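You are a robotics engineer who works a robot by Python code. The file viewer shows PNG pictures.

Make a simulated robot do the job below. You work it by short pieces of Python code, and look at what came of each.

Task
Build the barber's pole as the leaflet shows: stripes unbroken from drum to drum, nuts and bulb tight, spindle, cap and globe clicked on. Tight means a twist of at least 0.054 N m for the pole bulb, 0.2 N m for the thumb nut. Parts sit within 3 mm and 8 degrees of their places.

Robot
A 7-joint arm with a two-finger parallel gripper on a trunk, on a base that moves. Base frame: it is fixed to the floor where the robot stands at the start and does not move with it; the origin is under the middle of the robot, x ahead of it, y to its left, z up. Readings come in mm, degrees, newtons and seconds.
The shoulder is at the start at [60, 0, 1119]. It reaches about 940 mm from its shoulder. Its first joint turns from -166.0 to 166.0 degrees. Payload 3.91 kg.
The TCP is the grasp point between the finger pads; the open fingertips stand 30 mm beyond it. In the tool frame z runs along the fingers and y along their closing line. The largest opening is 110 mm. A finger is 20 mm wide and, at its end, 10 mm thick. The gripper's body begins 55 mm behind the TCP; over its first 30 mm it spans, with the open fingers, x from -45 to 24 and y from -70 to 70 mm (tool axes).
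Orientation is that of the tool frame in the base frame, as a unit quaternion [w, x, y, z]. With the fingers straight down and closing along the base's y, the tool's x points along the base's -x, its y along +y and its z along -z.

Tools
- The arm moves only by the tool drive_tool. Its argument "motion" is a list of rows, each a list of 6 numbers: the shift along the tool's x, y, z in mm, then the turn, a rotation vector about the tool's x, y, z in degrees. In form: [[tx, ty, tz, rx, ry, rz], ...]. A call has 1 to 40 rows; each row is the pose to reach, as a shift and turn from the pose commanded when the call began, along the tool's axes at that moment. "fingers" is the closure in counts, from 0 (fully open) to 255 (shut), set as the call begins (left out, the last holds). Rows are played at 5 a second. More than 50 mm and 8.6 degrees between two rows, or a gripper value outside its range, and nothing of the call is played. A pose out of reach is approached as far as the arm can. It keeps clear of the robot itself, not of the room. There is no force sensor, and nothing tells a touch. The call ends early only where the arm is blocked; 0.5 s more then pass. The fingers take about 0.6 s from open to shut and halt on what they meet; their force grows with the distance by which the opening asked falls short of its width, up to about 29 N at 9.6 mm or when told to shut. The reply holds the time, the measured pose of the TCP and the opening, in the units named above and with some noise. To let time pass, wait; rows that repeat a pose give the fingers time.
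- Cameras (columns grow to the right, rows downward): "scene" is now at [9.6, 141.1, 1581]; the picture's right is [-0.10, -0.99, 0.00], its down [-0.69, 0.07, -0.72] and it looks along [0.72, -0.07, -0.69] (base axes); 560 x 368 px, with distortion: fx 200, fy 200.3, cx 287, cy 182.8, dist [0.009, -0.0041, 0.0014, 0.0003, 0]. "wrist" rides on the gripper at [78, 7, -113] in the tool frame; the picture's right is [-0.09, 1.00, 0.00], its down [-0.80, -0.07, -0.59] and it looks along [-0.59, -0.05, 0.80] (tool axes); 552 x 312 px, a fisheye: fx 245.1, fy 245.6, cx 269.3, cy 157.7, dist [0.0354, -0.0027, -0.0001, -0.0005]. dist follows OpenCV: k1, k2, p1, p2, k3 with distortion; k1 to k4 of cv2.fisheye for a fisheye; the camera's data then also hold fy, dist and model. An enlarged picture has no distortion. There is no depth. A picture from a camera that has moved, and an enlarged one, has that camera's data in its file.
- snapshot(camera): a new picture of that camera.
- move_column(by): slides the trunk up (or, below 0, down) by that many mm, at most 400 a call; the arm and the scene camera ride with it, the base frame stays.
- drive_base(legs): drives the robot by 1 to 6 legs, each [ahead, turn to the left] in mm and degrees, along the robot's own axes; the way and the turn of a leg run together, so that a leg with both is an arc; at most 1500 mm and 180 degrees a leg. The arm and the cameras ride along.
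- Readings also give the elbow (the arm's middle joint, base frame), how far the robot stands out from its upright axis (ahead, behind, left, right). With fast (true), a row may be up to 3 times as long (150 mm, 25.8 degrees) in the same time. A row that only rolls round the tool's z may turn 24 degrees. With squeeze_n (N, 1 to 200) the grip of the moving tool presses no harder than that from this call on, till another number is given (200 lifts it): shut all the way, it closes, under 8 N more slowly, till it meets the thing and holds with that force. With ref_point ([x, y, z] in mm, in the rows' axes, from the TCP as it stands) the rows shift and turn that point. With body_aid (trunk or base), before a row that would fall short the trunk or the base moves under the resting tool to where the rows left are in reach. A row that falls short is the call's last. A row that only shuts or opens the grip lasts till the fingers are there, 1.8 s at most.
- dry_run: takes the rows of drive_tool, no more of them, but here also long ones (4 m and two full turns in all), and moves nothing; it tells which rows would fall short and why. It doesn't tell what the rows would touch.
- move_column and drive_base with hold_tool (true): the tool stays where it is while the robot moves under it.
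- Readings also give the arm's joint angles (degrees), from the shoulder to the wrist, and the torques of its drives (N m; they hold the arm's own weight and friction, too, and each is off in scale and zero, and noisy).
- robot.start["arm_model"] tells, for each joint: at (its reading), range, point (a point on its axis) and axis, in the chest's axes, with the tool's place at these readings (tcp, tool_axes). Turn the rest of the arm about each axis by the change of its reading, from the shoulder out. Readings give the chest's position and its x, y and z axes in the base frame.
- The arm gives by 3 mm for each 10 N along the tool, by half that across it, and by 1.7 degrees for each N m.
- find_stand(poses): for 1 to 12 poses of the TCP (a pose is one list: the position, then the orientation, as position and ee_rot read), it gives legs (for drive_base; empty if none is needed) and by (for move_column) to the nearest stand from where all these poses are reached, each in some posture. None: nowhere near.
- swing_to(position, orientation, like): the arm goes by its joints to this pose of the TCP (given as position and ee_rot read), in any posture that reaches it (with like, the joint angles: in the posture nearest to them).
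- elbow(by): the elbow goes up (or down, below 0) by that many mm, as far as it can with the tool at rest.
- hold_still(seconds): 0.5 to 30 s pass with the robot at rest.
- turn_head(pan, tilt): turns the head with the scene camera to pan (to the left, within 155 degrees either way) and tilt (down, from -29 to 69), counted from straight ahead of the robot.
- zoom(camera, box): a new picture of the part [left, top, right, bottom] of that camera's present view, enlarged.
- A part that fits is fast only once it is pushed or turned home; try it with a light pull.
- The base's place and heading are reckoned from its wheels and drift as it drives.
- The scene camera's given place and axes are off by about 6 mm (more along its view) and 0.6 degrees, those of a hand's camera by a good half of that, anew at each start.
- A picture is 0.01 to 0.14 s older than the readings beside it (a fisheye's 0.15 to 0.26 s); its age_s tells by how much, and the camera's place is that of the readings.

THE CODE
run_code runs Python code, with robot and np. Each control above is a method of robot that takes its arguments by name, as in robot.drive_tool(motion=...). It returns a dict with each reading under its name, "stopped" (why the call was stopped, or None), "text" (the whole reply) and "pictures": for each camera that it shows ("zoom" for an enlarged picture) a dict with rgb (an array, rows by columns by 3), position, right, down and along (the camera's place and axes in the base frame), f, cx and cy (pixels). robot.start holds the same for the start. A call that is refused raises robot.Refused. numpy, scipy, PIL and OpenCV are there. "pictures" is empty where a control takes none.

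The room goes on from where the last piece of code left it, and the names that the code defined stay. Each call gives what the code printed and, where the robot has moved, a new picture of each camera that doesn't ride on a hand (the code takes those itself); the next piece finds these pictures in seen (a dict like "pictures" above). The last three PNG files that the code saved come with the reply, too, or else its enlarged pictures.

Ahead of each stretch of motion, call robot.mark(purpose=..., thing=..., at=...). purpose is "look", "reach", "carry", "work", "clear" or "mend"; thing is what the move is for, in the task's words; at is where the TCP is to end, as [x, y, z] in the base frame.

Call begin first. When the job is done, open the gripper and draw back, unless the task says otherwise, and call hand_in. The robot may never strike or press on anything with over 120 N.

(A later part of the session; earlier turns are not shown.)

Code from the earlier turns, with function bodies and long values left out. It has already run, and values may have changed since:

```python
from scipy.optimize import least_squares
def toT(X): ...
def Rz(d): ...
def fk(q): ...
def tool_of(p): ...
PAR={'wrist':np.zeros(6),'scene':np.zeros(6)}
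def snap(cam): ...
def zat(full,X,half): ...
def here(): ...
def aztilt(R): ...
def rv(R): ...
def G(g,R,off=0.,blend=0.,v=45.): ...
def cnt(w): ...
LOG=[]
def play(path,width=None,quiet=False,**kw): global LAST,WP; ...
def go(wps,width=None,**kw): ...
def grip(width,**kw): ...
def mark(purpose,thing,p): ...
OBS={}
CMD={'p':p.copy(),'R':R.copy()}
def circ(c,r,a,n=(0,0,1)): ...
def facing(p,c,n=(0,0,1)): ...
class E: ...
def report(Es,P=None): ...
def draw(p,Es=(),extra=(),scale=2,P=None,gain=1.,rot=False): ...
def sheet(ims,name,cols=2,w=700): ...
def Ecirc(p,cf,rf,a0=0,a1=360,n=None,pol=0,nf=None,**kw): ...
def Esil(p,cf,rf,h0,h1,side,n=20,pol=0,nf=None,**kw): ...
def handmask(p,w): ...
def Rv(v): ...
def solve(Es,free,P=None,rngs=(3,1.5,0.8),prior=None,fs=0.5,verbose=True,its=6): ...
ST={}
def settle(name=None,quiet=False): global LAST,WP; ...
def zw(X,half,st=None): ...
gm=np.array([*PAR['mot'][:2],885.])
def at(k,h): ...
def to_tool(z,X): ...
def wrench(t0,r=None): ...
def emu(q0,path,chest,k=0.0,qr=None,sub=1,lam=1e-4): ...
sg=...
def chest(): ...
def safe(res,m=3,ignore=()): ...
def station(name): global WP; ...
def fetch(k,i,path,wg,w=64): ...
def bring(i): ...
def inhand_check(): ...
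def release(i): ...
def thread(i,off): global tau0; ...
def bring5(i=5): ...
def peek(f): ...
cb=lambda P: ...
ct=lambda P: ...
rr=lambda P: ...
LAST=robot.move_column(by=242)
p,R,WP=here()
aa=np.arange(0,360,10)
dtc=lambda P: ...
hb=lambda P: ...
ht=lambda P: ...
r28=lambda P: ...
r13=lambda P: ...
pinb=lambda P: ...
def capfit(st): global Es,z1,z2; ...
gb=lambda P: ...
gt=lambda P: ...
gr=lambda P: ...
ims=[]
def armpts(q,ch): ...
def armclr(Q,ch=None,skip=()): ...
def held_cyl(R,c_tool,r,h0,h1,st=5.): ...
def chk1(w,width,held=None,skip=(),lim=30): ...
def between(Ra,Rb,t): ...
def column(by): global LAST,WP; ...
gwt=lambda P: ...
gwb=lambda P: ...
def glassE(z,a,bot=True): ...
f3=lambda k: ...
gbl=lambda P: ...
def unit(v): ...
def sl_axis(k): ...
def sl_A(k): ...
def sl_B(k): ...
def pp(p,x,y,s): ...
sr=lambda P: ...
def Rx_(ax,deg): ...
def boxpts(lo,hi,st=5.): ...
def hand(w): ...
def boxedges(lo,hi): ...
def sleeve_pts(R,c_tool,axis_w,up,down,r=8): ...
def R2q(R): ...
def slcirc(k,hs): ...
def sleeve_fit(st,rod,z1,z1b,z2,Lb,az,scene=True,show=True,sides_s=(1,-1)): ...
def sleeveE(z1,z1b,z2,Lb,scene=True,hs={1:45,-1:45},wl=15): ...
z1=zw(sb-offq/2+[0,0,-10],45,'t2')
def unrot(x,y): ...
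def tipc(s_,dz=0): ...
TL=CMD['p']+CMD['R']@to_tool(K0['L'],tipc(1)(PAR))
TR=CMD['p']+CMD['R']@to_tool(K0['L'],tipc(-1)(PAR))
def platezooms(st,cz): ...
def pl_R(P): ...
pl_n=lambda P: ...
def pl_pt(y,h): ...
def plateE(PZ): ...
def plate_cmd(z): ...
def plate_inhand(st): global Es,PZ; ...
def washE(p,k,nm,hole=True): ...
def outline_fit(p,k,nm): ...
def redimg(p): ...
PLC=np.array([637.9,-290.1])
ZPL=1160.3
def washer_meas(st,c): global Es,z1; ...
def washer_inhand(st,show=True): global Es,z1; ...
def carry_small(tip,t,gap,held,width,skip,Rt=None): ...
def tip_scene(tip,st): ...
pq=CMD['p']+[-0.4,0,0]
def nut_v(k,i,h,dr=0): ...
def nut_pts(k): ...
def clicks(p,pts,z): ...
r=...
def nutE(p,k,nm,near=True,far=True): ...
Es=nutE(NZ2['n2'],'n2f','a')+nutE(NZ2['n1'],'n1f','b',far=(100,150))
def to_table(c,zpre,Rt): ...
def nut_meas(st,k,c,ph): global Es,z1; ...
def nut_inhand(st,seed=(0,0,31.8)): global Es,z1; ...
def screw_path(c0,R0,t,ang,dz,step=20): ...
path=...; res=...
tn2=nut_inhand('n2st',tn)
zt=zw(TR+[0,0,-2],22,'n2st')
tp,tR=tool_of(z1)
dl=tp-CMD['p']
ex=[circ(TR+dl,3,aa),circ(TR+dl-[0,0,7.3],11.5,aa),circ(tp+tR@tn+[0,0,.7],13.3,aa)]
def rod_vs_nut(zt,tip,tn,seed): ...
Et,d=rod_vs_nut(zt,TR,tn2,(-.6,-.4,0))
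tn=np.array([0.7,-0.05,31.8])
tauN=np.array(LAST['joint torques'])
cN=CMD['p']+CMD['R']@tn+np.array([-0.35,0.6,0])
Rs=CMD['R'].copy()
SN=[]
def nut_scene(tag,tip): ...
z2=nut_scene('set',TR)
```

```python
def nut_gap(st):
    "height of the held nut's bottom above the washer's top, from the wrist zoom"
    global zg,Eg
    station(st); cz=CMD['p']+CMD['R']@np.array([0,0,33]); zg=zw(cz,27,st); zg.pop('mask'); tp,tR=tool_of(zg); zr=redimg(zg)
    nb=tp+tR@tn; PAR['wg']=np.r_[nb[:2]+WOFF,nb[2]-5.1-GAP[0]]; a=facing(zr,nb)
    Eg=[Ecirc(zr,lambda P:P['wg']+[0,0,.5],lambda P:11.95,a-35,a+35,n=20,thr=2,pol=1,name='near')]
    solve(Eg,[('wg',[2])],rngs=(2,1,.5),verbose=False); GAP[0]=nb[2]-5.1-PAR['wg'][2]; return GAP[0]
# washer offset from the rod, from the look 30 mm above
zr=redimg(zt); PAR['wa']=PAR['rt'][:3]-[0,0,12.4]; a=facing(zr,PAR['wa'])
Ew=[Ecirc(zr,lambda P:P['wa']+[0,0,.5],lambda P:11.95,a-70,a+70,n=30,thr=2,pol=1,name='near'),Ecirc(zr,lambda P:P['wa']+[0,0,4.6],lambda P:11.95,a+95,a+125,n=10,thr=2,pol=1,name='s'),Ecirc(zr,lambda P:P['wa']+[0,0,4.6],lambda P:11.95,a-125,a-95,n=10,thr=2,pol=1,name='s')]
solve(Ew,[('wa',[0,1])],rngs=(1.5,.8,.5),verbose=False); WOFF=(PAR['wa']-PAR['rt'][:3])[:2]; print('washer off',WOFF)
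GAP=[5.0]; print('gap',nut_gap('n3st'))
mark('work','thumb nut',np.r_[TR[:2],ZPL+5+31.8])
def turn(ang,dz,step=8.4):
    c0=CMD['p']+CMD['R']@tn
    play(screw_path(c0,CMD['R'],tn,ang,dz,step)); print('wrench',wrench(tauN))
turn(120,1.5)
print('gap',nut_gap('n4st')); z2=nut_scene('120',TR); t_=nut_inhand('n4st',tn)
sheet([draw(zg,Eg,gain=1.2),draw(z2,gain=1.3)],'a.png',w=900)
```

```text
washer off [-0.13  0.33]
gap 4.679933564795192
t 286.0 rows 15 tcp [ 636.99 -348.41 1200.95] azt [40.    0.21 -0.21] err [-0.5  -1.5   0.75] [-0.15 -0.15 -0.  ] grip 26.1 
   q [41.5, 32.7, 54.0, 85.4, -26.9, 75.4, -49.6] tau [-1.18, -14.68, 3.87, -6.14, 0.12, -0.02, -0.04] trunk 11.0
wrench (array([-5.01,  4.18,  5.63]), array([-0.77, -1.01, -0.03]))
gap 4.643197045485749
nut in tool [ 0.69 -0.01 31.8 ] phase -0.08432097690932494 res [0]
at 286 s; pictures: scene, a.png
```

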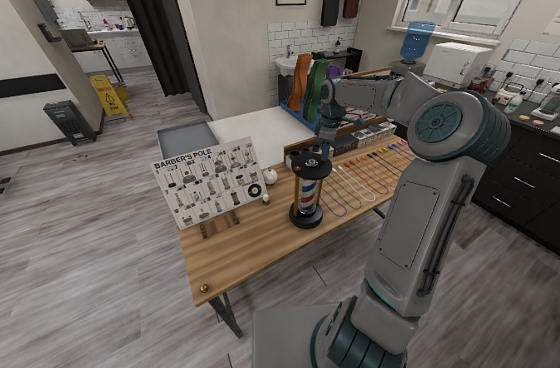

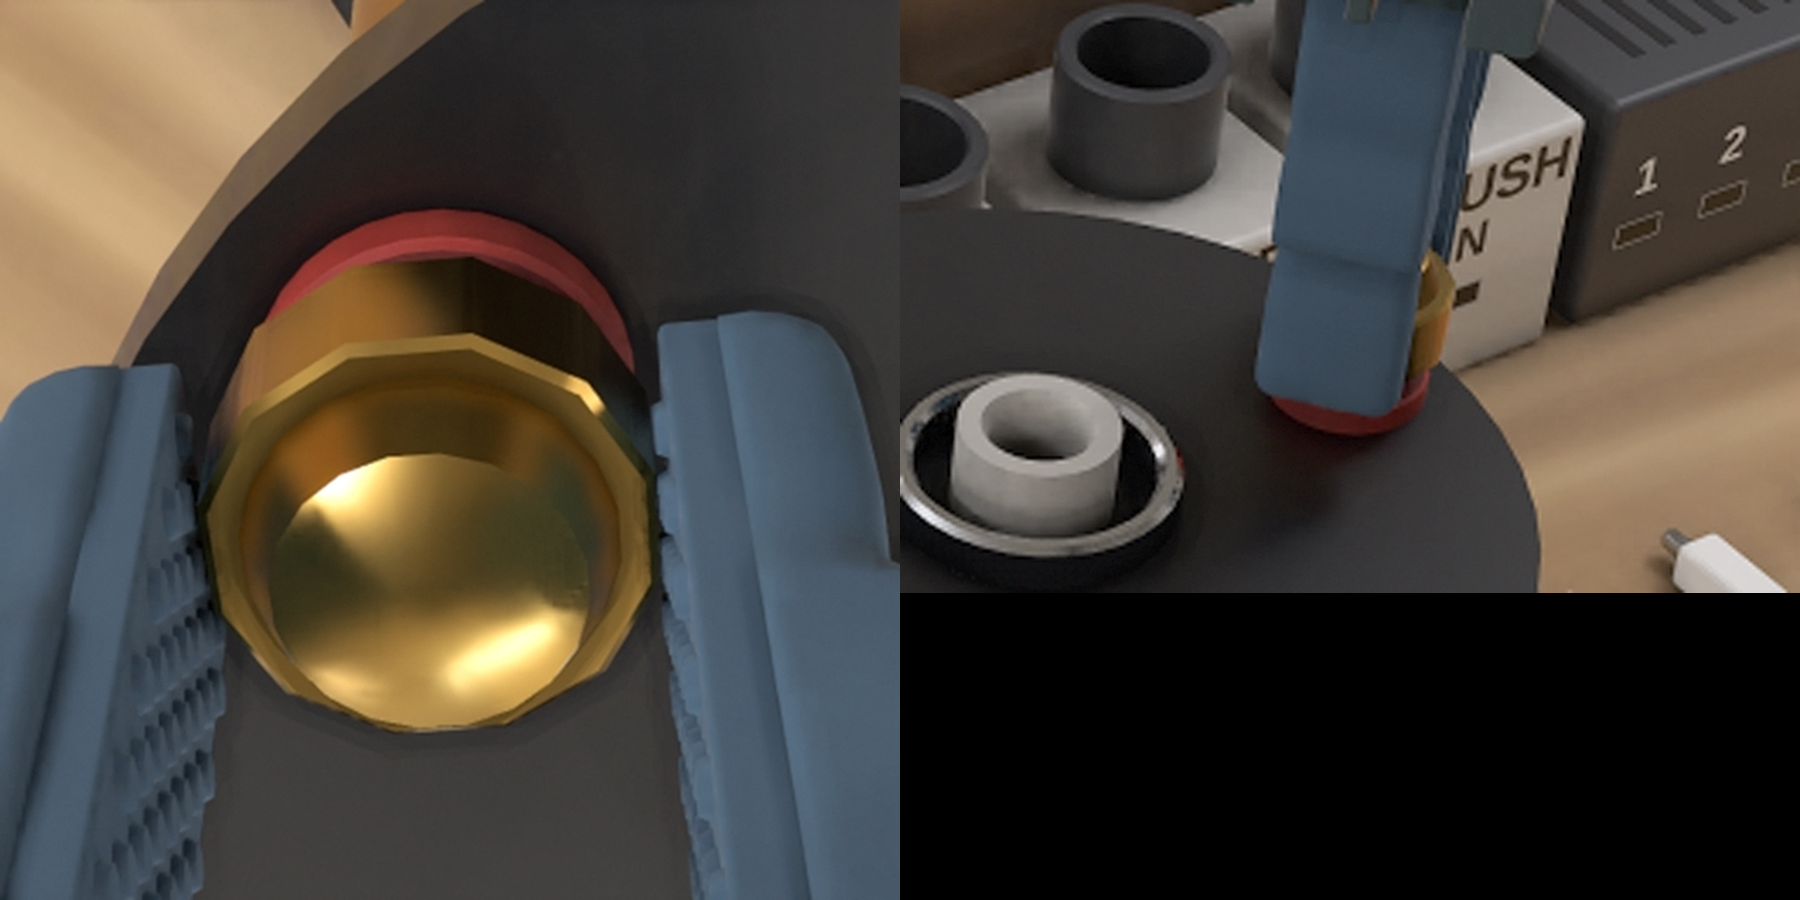

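```python
print(len(LOG),LOG[-1])
def linkrots(q):
    P_,R_,pts,axs=fk(q); return P_,R_,np.array(pts),np.array(axs)
def gravfeat(q):
    P_,R_,pts,axs=linkrots(q); g=np.array([0,0,1.])
    # first moments: upper arm (J2 frame), forearm (J4 frame), wrist/hand (tool frame)
    V=[axs[2],axs[3],np.cross(axs[2],axs[3]),axs[4],axs[5],np.cross(axs[4],axs[5]),R_[:,0],R_[:,1],R_[:,2]]
    first=[1,2,2,3,4,4,6,6,5]   # last joint index each vector hangs on
    F=np.zeros((7,len(V)))
    for j,(v,f) in enumerate(zip(V,first)):
        for i in range(f+1): F[i,j]=axs[i]@np.cross(v,g)
    return F
Qs=np.array([l[1] for l in LOG]); Ts=np.array([l[2] for l in LOG]); Fs=np.array([gravfeat(q) for q in Qs]); sg=np.array([.3,.5,.3,.3,.1,.1,.05])
def gm(x,F): return (F@x[:9])*np.r_[1,1,x[9:14]]+x[14:21]
r=least_squares(lambda x:np.r_[((gm(x,Fs)-Ts)/sg).ravel(),(x[9:14]-1)*5],np.r_[np.zeros(9),np.ones(5),np.zeros(7)],loss='soft_l1'); GX=r.x
print(GX.round(2)); E_=gm(GX,Fs)-Ts; print('mad',np.median(np.abs(E_),0).round(2))
def force(r=None,load=0):
    r=LAST if r is None else r; return wrench(gm(GX,gravfeat(r['joint angles'])),r)
for l in LOG[-14:]: print(l[0],[x.round(1) for x in force({'joint angles':l[1],'joint torques':l[2]})],'J7 %.2f'%(l[2][6]-gm(GX,gravfeat(l[1]))[6]))
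def plate_in_tool(p):
    tp,tR=tool_of(p); c0=np.r_[PLC,ZPL]+[0,0,0]; PAR['pq']=np.r_[c0+np.r_[(tp-ST[p['st']]['cmd'])[:2],0]]
    handmask(p,26.2); a=facing(p,c0)
    Es=[Ecirc(p,lambda P:P['pq'],lambda P:74.0,0,360,n=144,thr=4,pol=1,name='rim'),Ecirc(p,lambda P:P['pq']+[0,0,14.08],lambda P:12.03,a+80,a+280,n=30,pol=-1,name='sock'),Ecirc(p,lambda P:P['pq']+[0,0,14.08],lambda P:8.45,0,360,n=30,pol=1,name='sock2')]
    solve(Es,['pq'],rngs=(4,2,1,.7),verbose=False); report(Es); return Es,to_tool(p,PAR['pq'])
ims=[]
for st in ('n2st','n3st','n4st'):
    p=ST[st]['full']; p['st']=st; Es,t_=plate_in_tool(p); print(st,'plate in tool',t_,'gap',t_[2]-31.8-5.1,'radial',np.hypot(*(t_-tn)[:2])); ims.append(draw(p,Es,scale=2))
sheet(ims,'a.png',w=900)
```

```text
123 (286.0, array([ 637.49, -346.91, 1200.2 ]), array([[-0.77, -0.64,  0.  ],
       [-0.64,  0.77,  0.  ],
       [ 0.  ,  0.  , -1.  ]]), array([ 636.99, -348.41, 1200.95]), array([[-0.77, -0.64,  0.  ],
       [-0.64,  0.77, -0.  ],
       [-0.  , -0.  , -1.  ]]), [41.5, 32.7, 54.0, 85.4, -26.9, 75.4, -49.6], [-1.18, -14.68, 3.87, -6.14, 0.12, -0.02, -0.04], 26.1)
Traceback (most recent call last):
  File "code191", line 13, in <module>
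    Qs=np.array([l[1] for l in LOG]); Ts=np.array([l[2] for l in LOG]); Fs=np.array([gravfeat(q) for q in Qs]); sg=np.array([.3,.5,.3,.3,.1,.1,.05])
                                                                                     ~~~~~~~~^^^
  File "code191", line 5, in gravfeat
    P_,R_,pts,axs=linkrots(q); g=np.array([0,0,1.])
                  ~~~~~~~~^^^
  File "code191", line 3, in linkrots
    P_,R_,pts,axs=fk(q); return P_,R_,np.array(pts),np.array(axs)
                  ~~^^^
  File "code9", line 17, in fk
    Ri=Rot.from_rotvec(a*np.radians(q[i]-AM['at'][i])).as_matrix()
                                    ~^^^
IndexError: index 3 is out of bounds for axis 0 with size 3
at 286 s; pictures: none, as the robot has not moved
```

```python
Qs=np.array([l[5] for l in LOG]); Ts=np.array([l[6] for l in LOG]); Fs=np.array([gravfeat(q) for q in Qs]); sg=np.array([.3,.5,.3,.3,.1,.1,.05])
def gm(x,F): return (F@x[:9])*np.r_[1,1,x[9:14]]+x[14:21]
r=least_squares(lambda x:np.r_[((gm(x,Fs)-Ts)/sg).ravel(),(x[9:14]-1)*5],np.r_[np.zeros(9),np.ones(5),np.zeros(7)],loss='soft_l1'); GX=r.x
print(GX.round(2)); E_=gm(GX,Fs)-Ts; print('mad',np.median(np.abs(E_),0).round(2))
def force(r=None,load=0):
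    r=LAST if r is None else r; return wrench(gm(GX,gravfeat(r['joint angles'])),r)
for l in LOG[-14:]: print(l[0],[x.round(1) for x in force({'joint angles':l[5],'joint torques':l[6]})],'J7 %.2f'%(l[6][6]-gm(GX,gravfeat(l[5]))[6]))
def plate_in_tool(p,w=26.2):
    tp,tR=tool_of(p); c0=np.r_[PLC,ZPL]; PAR['pq']=np.r_[c0+np.r_[(tp-ST[p['st']]['cmd'])[:2],0]]
    handmask(p,w); a=facing(p,c0)
    Es=[Ecirc(p,lambda P:P['pq'],lambda P:74.0,0,360,n=144,thr=4,pol=1,name='rim'),Ecirc(p,lambda P:P['pq']+[0,0,14.08],lambda P:12.03,a+80,a+280,n=30,pol=-1,name='sock'),Ecirc(p,lambda P:P['pq']+[0,0,14.08],lambda P:8.45,0,360,n=30,pol=1,name='sock2')]
    solve(Es,['pq'],rngs=(3,2,1,.7),verbose=False); report(Es); return Es,to_tool(p,PAR['pq'])
ims=[]
for st in ('n2st','n3st','n4st'):
    p=ST[st]['full']; p['st']=st; Es,t_=plate_in_tool(p); print(st,'plate in tool',t_,'gap',t_[2]-31.8-5.1,'radial',np.hypot(*(t_-tn)[:2])); ims.append(draw(p,Es,scale=2))
sheet(ims,'a.png',w=900)
```

```text
[20.94 -0.19 -3.13  6.53 -0.04  0.07  0.04 -0.    1.15  0.99  1.04  1.17  1.01  1.   -0.62 -0.41  0.72 -2.14  0.07 -0.07  0.03]
mad [0.2  0.41 0.17 0.29 0.06 0.07 0.04]
255.8 [array([0.2, 0.2, 0.5]), array([-0.1,  0.1, -0. ])] J7 -0.03
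256.4 [array([-0.7,  0.6, -0.4]), array([-0.2, -0.1, -0. ])] J7 -0.04
260.4 [array([ 1. ,  0.1, -0.4]), array([0. , 0.4, 0.1])] J7 0.06
262.0 [array([ 0.2, -0.2,  1.3]), array([0.1, 0.3, 0. ])] J7 0.03
263.1 [array([-0.3, -0.5, -0.3]), array([ 0.1, -0.2, -0. ])] J7 -0.03
266.6 [array([ 0.8, -0.6,  0.5]), array([0.1, 0.3, 0. ])] J7 0.02
268.6 [array([-1.1,  0.2,  0.7]), array([-0.2, -0.2, -0.1])] J7 -0.11
269.2 [array([ 0.4, -0.4, -0.3]), array([ 0.1,  0.1, -0. ])] J7 -0.02
273.6 [array([0.9, 0.3, 0.5]), array([-0.1,  0.3, -0. ])] J7 -0.01
275.2 [array([ 0.1, -0.6, -0.1]), array([ 0.1, -0.2, -0. ])] J7 -0.04
276.4 [array([-0.1, -0.4,  0.2]), array([ 0.1, -0.2, -0. ])] J7 -0.05
280.6 [array([ 0.6, -0.5,  0.3]), array([0.1, 0.2, 0. ])] J7 0.00
282.6 [array([ 2.6, -1.3,  3.8]), array([ 0.2,  0.6, -0. ])] J7 -0.04
286.0 [array([-0.3, -0.5,  5.6]), array([-0. , -0.1, -0.1])] J7 -0.07
rim 102 mean 0.02 mad 0.18 | sock 21 mean -0.09 mad 0.13 | sock2 27 mean 0.32 mad 0.32 | 
n2st plate in tool [-17.96 -55.14  74.  ] gap 37.09897031116865 radial 58.162315699699334
rim 74 mean 0.03 mad 0.14 | sock 21 mean -0.06 mad 0.08 | sock2 26 mean 0.28 mad 0.28 | 
n3st plate in tool [-18.1  -54.82  42.47] gap 5.570900104891875 radial 57.90501362910533
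rim 52 mean -0.04 mad 0.36 | sock 6 mean -0.80 mad 0.80 | sock2 8 mean -0.27 mad 0.37 | 
n4st plate in tool [-38.32  39.59  40.28] gap 3.3799321454914146 radial 55.62201094282741
at 286 s; pictures: a.png
```

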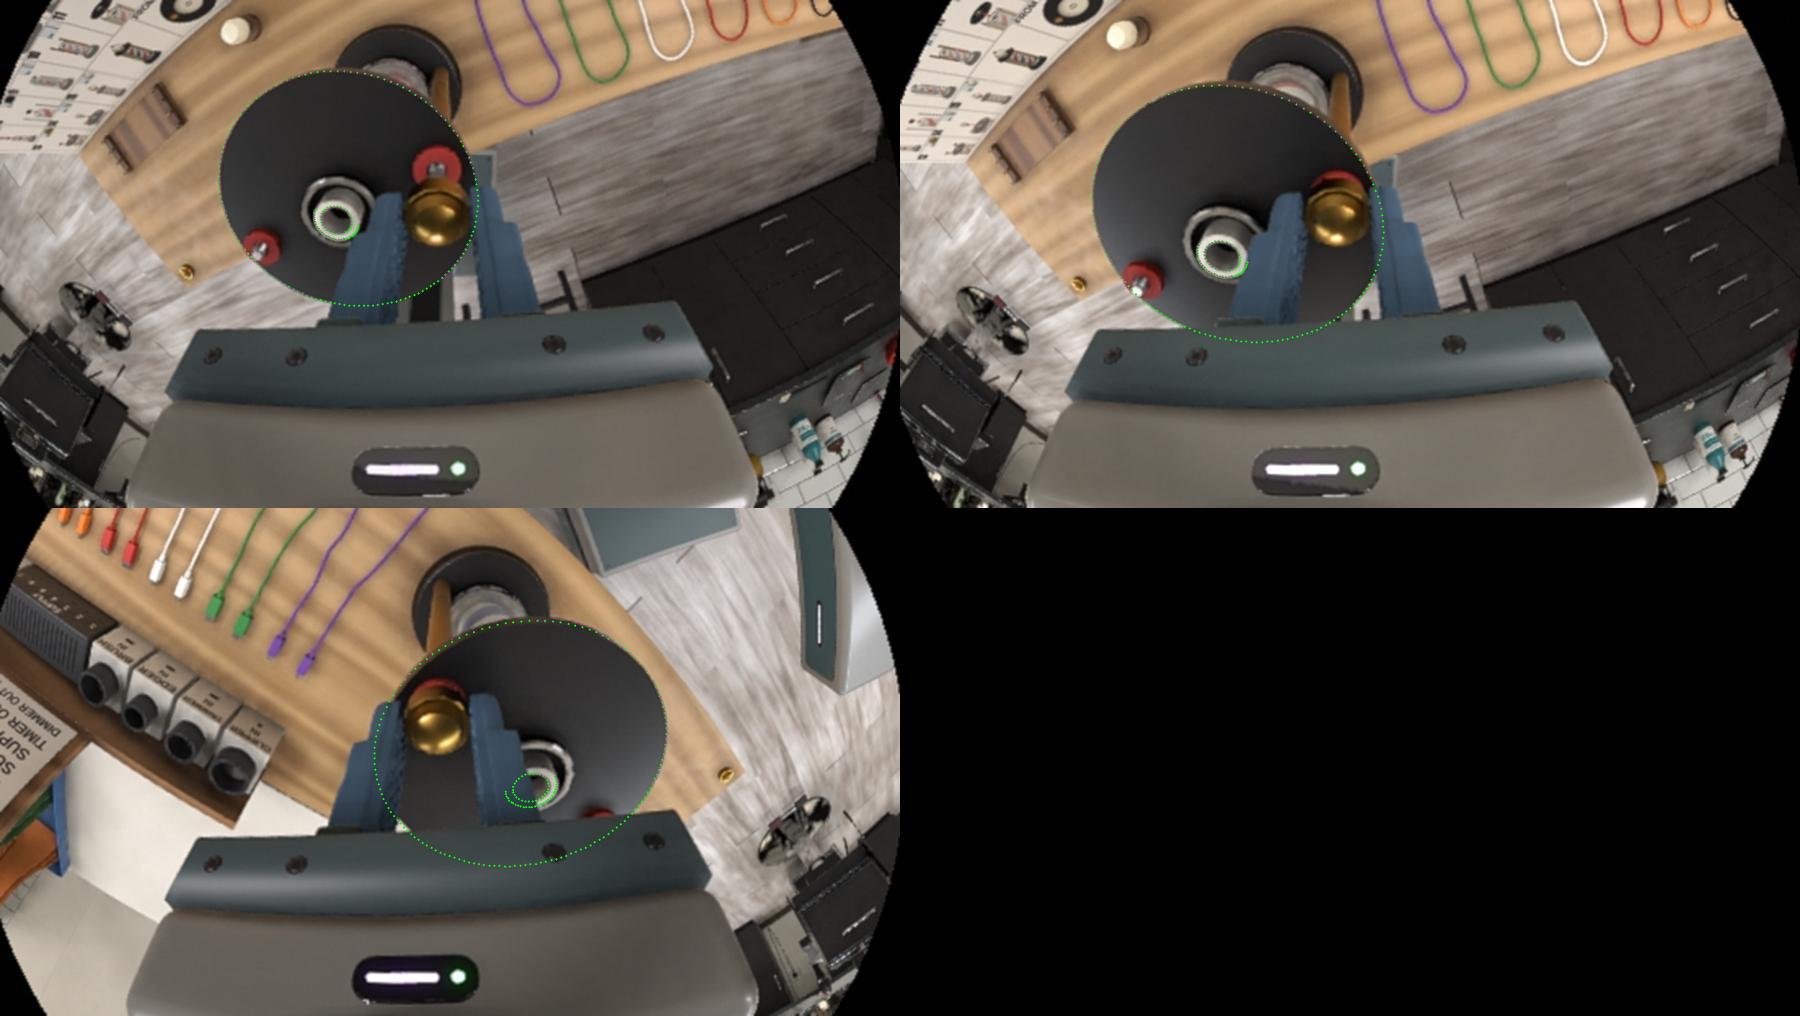

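```python
import inspect
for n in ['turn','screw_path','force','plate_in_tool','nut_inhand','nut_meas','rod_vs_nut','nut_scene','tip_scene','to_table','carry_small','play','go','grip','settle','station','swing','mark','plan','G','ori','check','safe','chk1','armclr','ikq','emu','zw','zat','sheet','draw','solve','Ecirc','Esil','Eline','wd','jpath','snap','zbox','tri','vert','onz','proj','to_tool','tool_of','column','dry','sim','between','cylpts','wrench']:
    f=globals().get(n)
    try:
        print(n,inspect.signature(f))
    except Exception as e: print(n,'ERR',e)
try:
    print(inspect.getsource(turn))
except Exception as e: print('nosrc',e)
print(CMD)
print(list(OBS.keys()))
print(list(ST.keys())[-20:])
```

```text
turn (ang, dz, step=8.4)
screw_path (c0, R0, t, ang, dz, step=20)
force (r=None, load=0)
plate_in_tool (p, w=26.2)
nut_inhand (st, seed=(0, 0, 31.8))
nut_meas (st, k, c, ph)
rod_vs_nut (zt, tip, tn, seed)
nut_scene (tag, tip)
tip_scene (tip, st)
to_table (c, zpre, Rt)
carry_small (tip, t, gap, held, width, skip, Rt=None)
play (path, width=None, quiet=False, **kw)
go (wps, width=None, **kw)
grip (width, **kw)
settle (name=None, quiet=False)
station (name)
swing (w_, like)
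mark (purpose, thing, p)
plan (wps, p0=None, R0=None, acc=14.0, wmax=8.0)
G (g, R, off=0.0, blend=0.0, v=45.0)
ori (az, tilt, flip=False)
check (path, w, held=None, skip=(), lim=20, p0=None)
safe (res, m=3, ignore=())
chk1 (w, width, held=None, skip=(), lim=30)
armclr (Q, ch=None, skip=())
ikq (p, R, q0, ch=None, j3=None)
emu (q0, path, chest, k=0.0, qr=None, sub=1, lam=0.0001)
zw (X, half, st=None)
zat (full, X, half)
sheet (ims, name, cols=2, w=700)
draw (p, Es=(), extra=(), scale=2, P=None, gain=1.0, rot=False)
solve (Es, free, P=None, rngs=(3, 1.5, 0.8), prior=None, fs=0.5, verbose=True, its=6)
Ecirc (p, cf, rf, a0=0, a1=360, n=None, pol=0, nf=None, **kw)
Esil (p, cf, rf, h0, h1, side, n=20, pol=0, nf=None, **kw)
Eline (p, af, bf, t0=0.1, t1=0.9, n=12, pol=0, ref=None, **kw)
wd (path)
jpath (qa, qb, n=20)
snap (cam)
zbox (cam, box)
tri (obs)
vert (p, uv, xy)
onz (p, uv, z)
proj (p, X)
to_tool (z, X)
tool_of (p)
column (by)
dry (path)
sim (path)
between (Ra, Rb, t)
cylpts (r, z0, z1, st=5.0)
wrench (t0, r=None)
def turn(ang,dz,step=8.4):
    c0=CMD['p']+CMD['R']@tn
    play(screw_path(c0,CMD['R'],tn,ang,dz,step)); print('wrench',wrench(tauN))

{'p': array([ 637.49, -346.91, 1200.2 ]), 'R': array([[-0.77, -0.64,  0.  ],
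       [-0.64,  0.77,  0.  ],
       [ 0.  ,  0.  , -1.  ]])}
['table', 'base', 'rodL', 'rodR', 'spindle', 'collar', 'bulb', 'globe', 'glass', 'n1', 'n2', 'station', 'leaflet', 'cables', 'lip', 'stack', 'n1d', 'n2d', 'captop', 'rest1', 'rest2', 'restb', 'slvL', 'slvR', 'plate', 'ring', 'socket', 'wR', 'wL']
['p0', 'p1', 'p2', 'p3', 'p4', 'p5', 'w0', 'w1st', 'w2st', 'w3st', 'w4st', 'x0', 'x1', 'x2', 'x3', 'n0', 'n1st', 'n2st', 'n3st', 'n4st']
at 286 s; pictures: none, as the robot has not moved
```

```python
S=snap('scene'); Wn=snap('wrist')
print(LAST['joint angles'],LAST['joint torques'],LAST['grip_width'])
print(force())
from PIL import Image
zs=zat(S,np.r_[PLC,ZPL],130)
zs2=zat(S,TR+[0,0,0],28)
sheet([zs['rgb'],zs2['rgb'],Wn['rgb'],S['rgb']],'a.png',cols=2,w=700)
print(PAR['nd'],TR,TL,tn)
```

```text
[41.5, 32.7, 54.0, 85.4, -26.9, 75.4, -49.6] [-1.18, -14.68, 3.87, -6.14, 0.12, -0.02, -0.04] 26.1
(array([-0.31, -0.54,  5.64]), array([-0.03, -0.07, -0.06]))
Traceback (most recent call last):
  File "code196", line 7, in <module>
    sheet([zs['rgb'],zs2['rgb'],Wn['rgb'],S['rgb']],'a.png',cols=2,w=700)
    ~~~~~^^^^^^^^^^^^^^^^^^^^^^^^^^^^^^^^^^^^^^^^^^^^^^^^^^^^^^^^^^^^^^^^
AttributeError: 'numpy.ndarray' object has no attribute 'width'
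at 286 s; pictures: 1031_zoom.png, 1032_zoom.png
```

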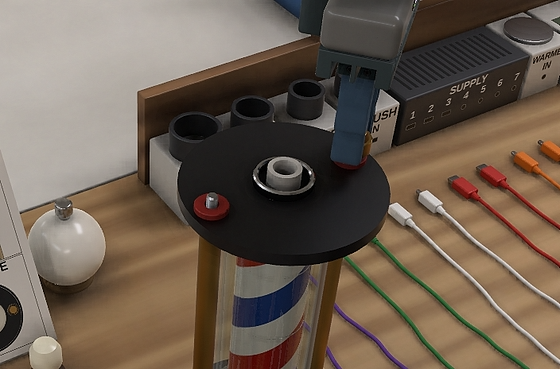

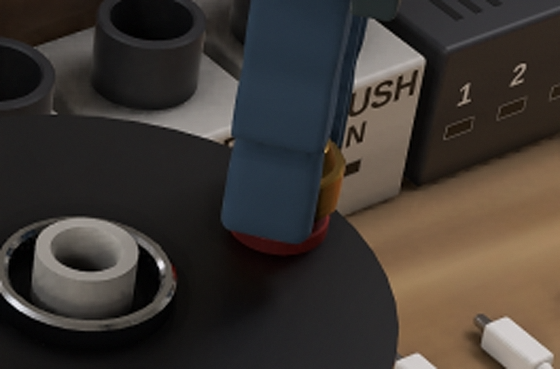

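```python
def j7(r=None):
    r=LAST if r is None else r
    return r['joint torques'][6]-gm(GX,gravfeat(r['joint angles']))[6]
def turn(ang,dz,step=8.4):
    c0=CMD['p']+CMD['R']@tn
    play(screw_path(c0,CMD['R'],tn,ang,dz,step)); print('force',force(),'J7',round(j7(),3),'grip',LAST['grip_width'],'q',LAST['joint angles'],'tcp read',toT(LAST['position']),'cmd',CMD['p'])
turn(117,1.0)
```

```text
t 289.1 rows 14 tcp [ 637.79 -347.98 1201.32] azt [-77.11   0.28   0.14] err [0.6  0.09 2.12] [-0.21 -0.19 -0.11] grip 26.1 
   q [26.5, 26.1, 29.3, 85.5, -13.2, 71.6, 57.1] tau [-1.15, -15.6, 2.45, -6.68, 0.1, -0.05, 0.02] trunk 11.0
force (array([ 0.29, -1.  ,  4.6 ]), array([ 0.16,  0.06, -0.01])) J7 -0.008 grip 26.1 q [26.5, 26.1, 29.3, 85.5, -13.2, 71.6, 57.1] tcp read [ 636.73 -348.17 1201.5 ] cmd [ 637.19 -348.06 1199.2 ]
at 289 s; pictures: scene
```

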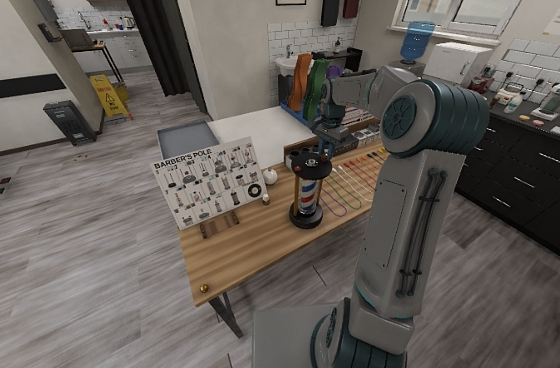

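```python
from PIL import Image
def I(z): return Image.fromarray(np.ascontiguousarray(z['rgb']))
S=snap('scene'); zs2=zat(S,TR+[0,0,0],24)
Wn=snap('wrist'); zz=zat(Wn,TR+[0,0,-3],26)
sheet([I(zs2),I(zz)],'a.png',cols=2,w=800)
```

```text
at 289 s; pictures: a.png
```

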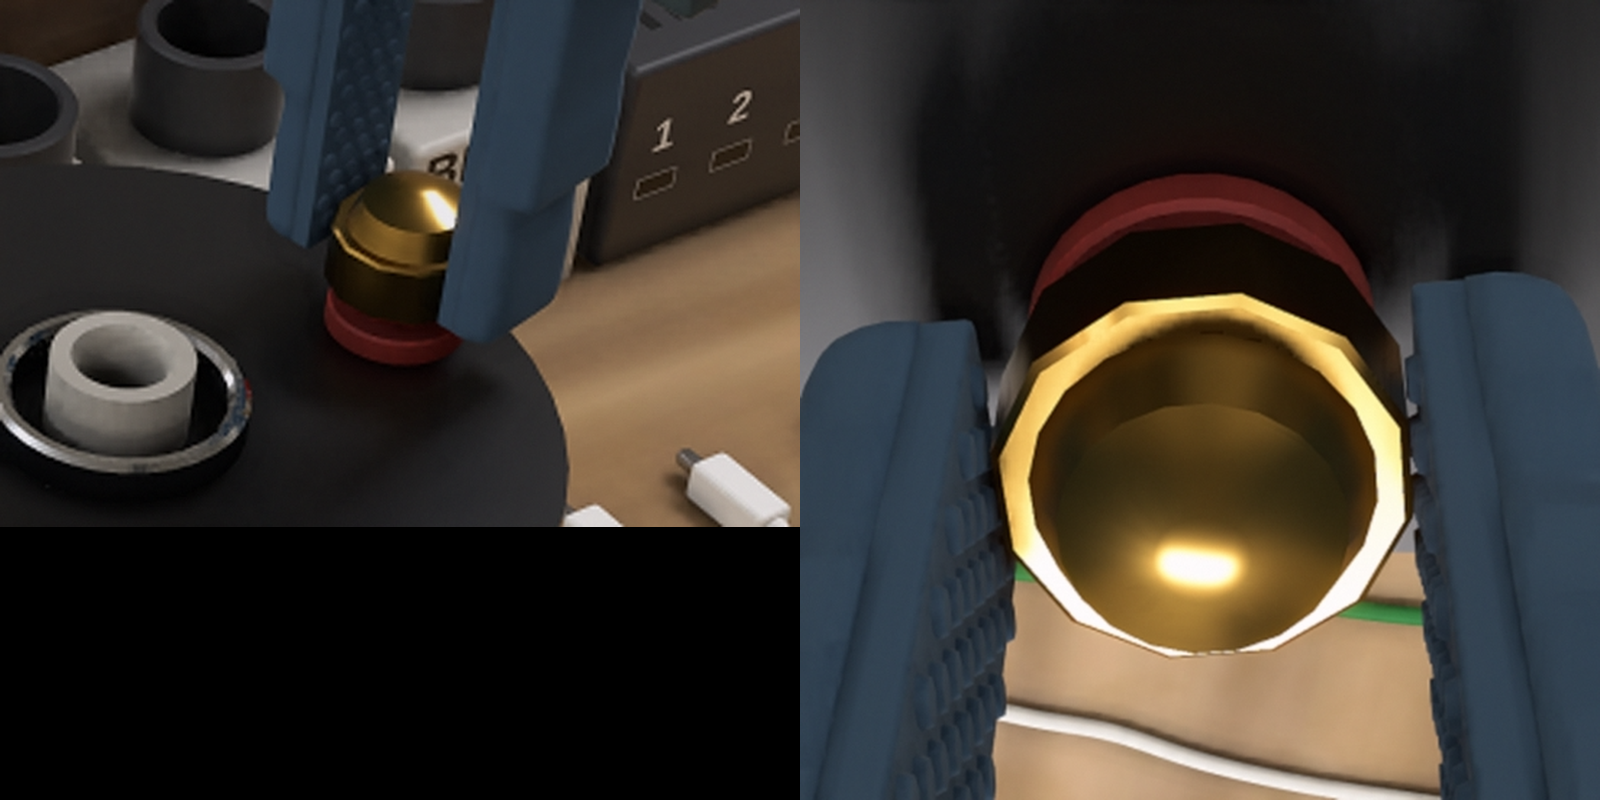

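```python
def gapnow(st):
    global pq
    pq=snap('wrist'); tp,tR=tool_of(pq)
    ST[st]=dict(p=tp,R=tR,cmd=CMD['p'].copy(),w=LAST['grip_width'],full=pq); PAR[st]=np.zeros(6); pq['st']=st
    Es,t=plate_in_tool(pq,LAST['grip_width']); print('plate in tool',t,'gap',t[2]-tn[2]-5.1); return Es,t
Es,t=gapnow('n5st')
sheet([draw(pq,Es,scale=2)],'a.png',cols=1,w=1100)
```

```text
rim 72 mean 0.01 mad 0.12 | sock 30 mean -0.19 mad 0.19 | sock2 30 mean 0.46 mad 0.46 | 
plate in tool [55.93 15.99 41.32] gap 4.421468877334744
at 289 s; pictures: a.png
```

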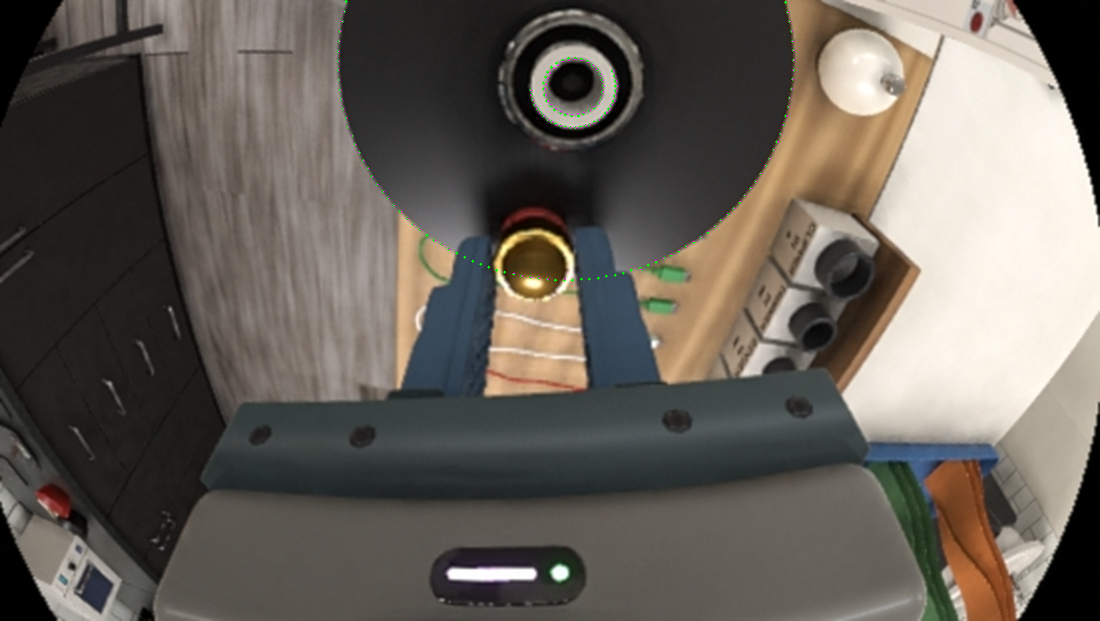

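```python
print(type(LOG),len(LOG)); 
for r in LOG[-7:]:
    try: print(r['t'],toT(r['position']).round(1),r['joint angles'],force(r)[0])
    except Exception as e: print(type(r),str(r)[:200])
print(PAR['nd']); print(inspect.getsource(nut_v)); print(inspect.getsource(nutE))
print([ (s[0],s[2]) for s in SN])
sheet([I(s[1]) for s in SN[-5:]]+[I(zs2)],'a.png',cols=3,w=560)
```

```text
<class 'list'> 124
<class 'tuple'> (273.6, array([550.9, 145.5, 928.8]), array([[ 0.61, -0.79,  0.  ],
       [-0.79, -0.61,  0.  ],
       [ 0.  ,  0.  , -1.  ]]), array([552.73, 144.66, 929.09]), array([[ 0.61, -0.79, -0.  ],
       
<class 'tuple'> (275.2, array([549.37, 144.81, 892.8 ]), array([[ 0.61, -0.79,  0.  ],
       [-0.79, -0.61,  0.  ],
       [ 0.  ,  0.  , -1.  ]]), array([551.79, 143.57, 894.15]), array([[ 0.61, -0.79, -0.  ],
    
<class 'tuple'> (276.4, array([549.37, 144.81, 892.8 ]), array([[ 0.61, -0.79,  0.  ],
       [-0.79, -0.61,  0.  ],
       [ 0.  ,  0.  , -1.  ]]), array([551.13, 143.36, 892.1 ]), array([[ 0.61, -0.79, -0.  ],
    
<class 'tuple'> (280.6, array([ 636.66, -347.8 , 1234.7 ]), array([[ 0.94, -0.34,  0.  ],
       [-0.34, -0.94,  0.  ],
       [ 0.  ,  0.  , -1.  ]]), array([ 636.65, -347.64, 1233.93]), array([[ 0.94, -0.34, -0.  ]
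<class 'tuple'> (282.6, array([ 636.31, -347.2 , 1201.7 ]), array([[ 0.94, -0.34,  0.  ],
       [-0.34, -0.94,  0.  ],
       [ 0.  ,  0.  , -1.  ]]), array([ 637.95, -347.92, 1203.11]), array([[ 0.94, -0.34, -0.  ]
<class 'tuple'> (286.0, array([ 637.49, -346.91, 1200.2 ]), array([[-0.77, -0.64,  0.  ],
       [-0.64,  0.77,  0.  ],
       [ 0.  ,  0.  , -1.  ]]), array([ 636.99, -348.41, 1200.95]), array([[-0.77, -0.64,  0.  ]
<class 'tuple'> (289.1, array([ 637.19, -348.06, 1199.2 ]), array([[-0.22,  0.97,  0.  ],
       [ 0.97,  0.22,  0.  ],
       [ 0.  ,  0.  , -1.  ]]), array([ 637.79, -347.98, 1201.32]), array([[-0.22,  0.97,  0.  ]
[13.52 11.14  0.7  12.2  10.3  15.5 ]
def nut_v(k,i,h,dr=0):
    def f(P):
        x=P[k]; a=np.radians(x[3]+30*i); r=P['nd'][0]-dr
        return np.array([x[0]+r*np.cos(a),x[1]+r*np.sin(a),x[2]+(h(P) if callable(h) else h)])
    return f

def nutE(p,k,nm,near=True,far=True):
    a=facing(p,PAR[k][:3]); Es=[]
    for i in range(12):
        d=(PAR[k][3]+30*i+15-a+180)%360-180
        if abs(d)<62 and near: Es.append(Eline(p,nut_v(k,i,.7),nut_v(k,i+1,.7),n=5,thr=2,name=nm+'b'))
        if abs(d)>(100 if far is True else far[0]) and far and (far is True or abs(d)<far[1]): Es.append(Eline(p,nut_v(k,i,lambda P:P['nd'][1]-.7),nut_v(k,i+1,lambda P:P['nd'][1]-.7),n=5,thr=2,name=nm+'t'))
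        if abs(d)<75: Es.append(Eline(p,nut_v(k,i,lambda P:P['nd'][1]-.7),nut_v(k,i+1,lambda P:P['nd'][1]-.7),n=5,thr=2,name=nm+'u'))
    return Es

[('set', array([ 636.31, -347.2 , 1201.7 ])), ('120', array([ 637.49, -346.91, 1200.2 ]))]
at 289 s; pictures: a.png
```

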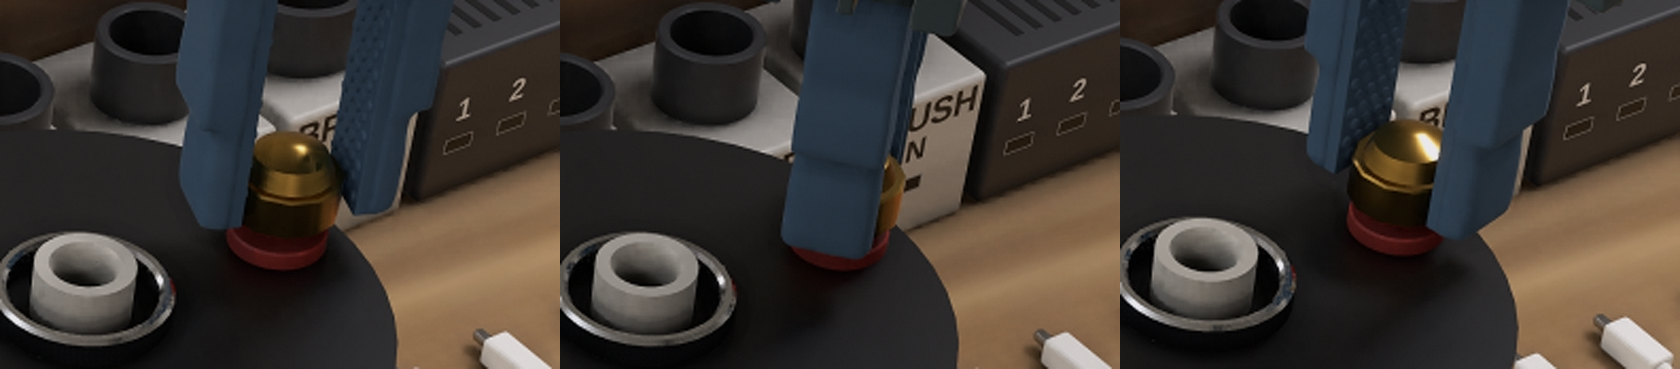

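```python
SN.append(('237',zat(snap('scene'),TR+[0,0,4],24),CMD['p'].copy(),np.array(LAST['joint torques'])))
turn(109,0.5)
SN.append(('346',zat(snap('scene'),TR+[0,0,4],24),CMD['p'].copy(),np.array(LAST['joint torques'])))
Es,t=gapnow('n6st')
zz=zat(pq,TR+[0,0,-3],26)
sheet([I(SN[0][1]),I(SN[-2][1]),I(SN[-1][1]),I(zz)],'a.png',cols=2,w=800)
```

```text
t 292.0 rows 13 tcp [ 636.95 -347.71 1201.27] azt [173.63   0.39   0.09] err [ 0.67 -0.34  2.58] [-0.13 -0.37 -0.36] grip 26.1 
   q [11.0, 23.8, 7.1, 85.8, -3.0, 70.3, 158.4] tau [-0.57, -14.6, 0.36, -5.96, 0.0, 0.03, 0.09] trunk 11.0
force (array([ 1.34, -0.25,  6.81]), array([0.06, 0.11, 0.06])) J7 0.062 grip 26.1 q [11.0, 23.8, 7.1, 85.8, -3.0, 70.3, 158.4] tcp read [ 637.35 -348.01 1201.5 ] cmd [ 636.28 -347.37 1198.7 ]
rim 96 mean 0.07 mad 0.14 | sock 30 mean -0.12 mad 0.14 | sock2 30 mean 0.31 mad 0.31 | 
plate in tool [ -2.52 -58.    40.84] gap 3.9385754528716514
at 292 s; pictures: scene, a.png
```

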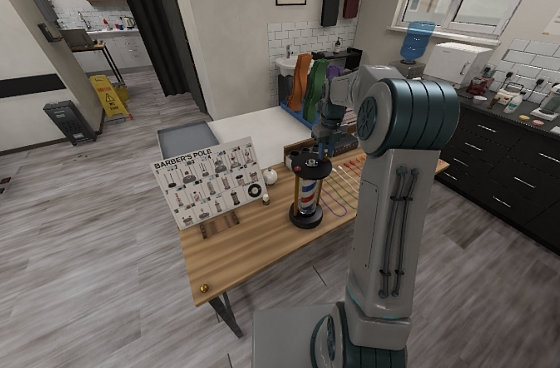

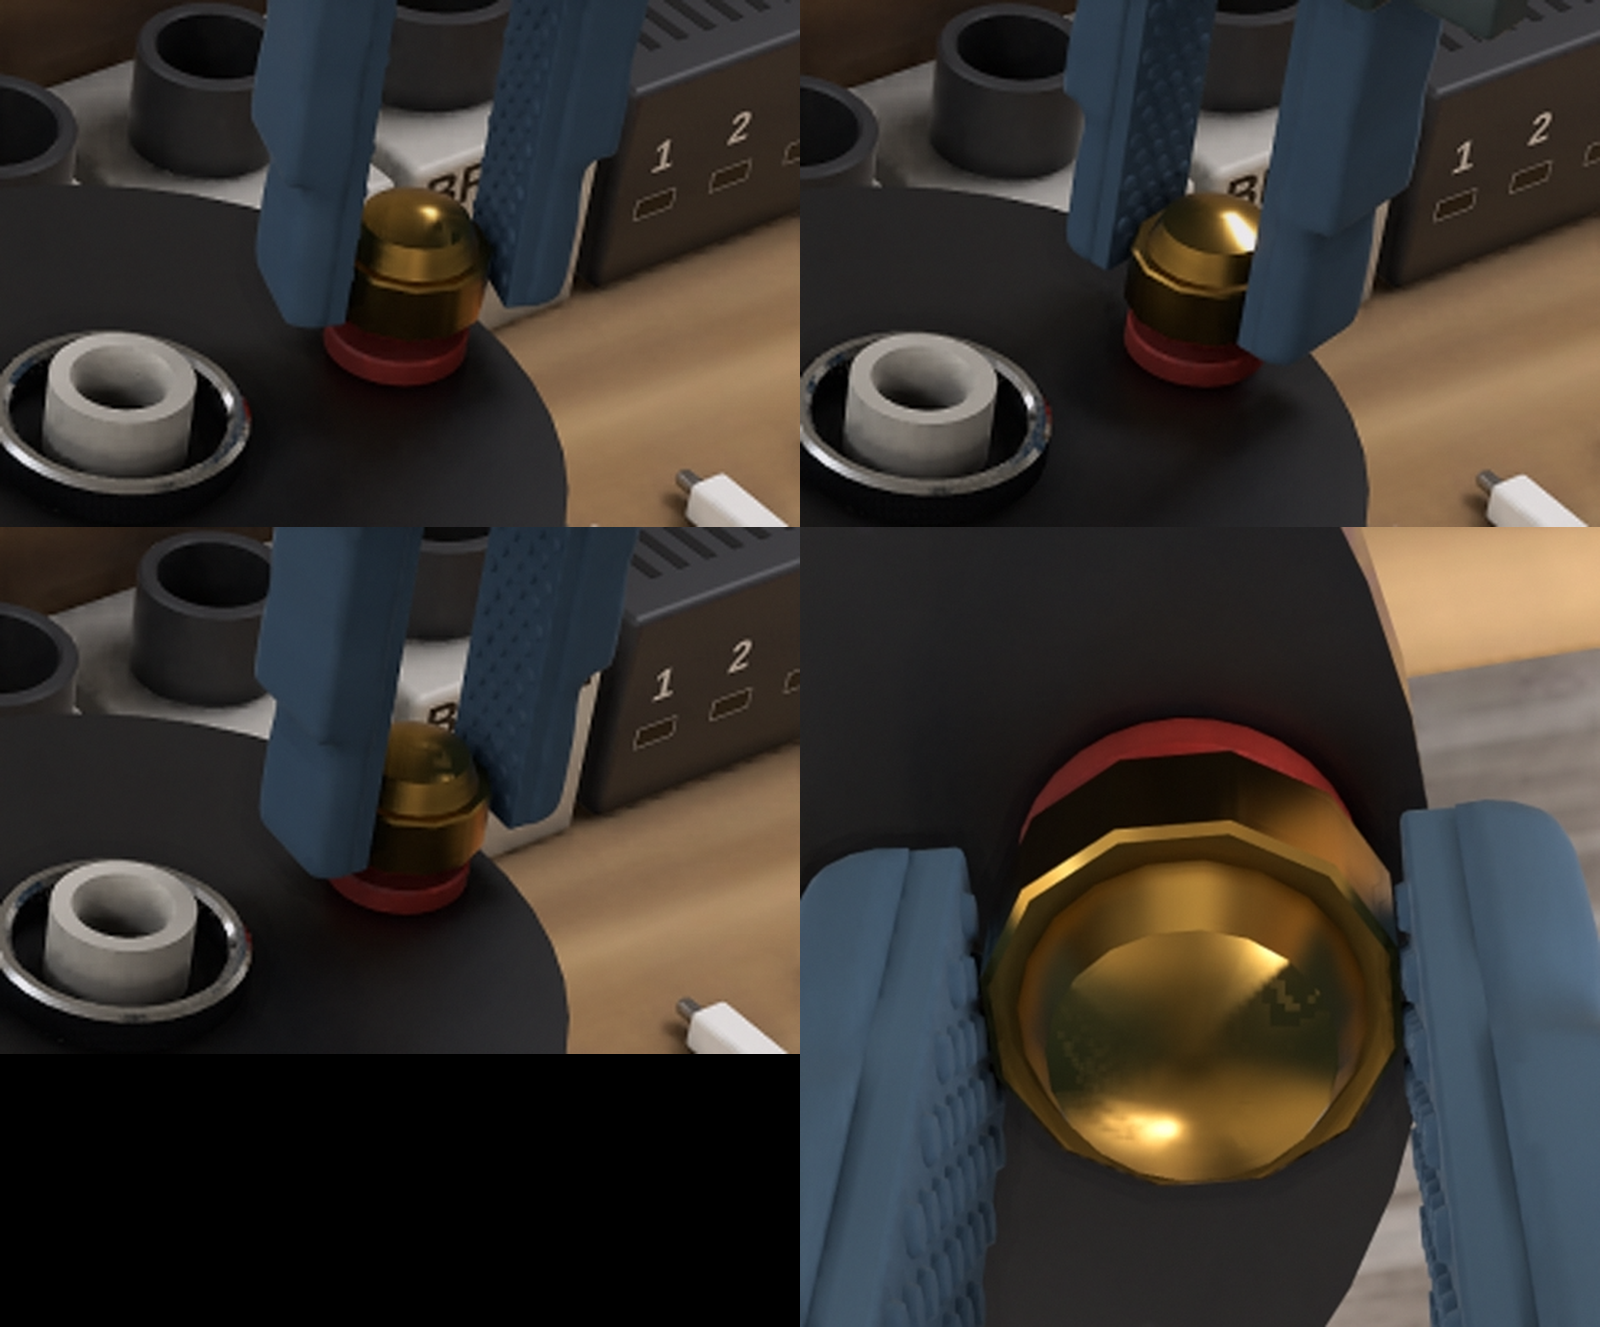

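```python
import dis
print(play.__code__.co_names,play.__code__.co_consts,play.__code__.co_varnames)
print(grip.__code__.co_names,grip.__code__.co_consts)
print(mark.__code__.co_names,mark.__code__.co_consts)
def rollrows(ang,step,target=None,npre=1):
    d=np.zeros(3) if target is None else CMD['R'].T@(np.array(target)-CMD['p'])
    n=int(np.ceil(abs(ang)/step)); rows=[[*map(float,d*(i+1)/npre),0.,0.,0.] for i in range(npre)] if target is not None else []
    return rows+[[*map(float,d),0.,0.,float(ang*i/n)] for i in range(1,n+1)]
rows=rollrows(-330,23.6,np.r_[TR[:2],1200.3],2)
print(len(rows)); print(robot.dry_run(motion=rows)['text'][:900])
path=[(np.r_[TR[:2],1200.3],Rz(a)@CMD['R']) for a in np.linspace(0,330,15)]
Q=emu(LAST['joint angles'],path,chest()); print(Q[-1],armclr(Q))
```

```text
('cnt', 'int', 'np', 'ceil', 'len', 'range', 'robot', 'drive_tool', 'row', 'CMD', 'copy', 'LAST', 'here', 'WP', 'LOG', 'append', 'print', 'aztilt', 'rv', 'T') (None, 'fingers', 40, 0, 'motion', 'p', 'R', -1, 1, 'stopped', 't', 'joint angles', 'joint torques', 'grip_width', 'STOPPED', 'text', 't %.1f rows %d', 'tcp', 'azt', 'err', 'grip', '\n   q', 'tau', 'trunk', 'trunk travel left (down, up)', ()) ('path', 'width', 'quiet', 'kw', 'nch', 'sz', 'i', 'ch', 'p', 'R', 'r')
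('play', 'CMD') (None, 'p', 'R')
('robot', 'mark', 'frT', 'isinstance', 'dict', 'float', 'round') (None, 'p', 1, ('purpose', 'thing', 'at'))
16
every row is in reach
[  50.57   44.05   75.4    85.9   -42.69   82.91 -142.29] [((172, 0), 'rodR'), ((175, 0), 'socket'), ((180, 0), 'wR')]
at 292 s; pictures: scene
```

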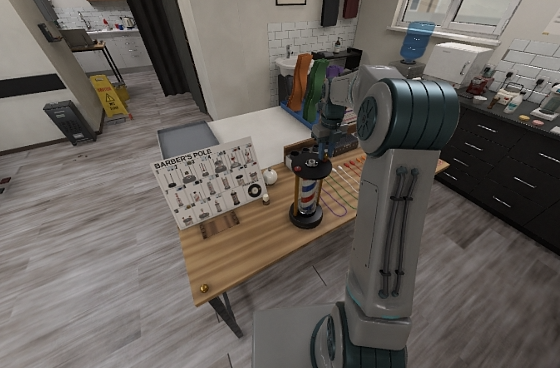

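```python
def rawplay(rows,width=None,**kw):
    global LAST,WP
    a={} if width is None else dict(fingers=cnt(width))
    r=robot.drive_tool(motion=rows,**a,**kw); LAST=r
    l=np.array(rows[-1]); CMD['p']=CMD['p']+CMD['R']@l[:3]; CMD['R']=CMD['R']@Rv(l[3:])
    p,R,WP=here()
    print('t',r['t'],'STOPPED '+str(r['stopped'])+r['text'][:400] if r['stopped'] else '','tcp',p,'azt',aztilt(R),'err',p-CMD['p'],rv(R@CMD['R'].T),'grip',r['grip_width'],'\n  q',r['joint angles'],'force',force()[0],'J7',round(j7(),3))
    return r
print(cnt(34),cnt(0))
rawplay(rows,34,squeeze_n=200)
zz=zat(snap('wrist'),TR+[0,0,-3],26); zs=zat(snap('scene'),TR+[0,0,4],24)
sheet([I(zz),I(zs)],'a.png',cols=2,w=800)
```

```text
176 255
t 296.0  tcp [ 637.9  -348.78 1200.94] azt [144.01   0.15   0.1 ] err [ 0.57 -0.83  0.64] [-0.14 -0.03  0.01] grip 34.3 
  q [50.5, 45.3, 76.9, 85.5, -44.3, 84.0, -141.4] force [-1.38  0.43  0.96] J7 -0.008
at 296 s; pictures: scene, a.png
```

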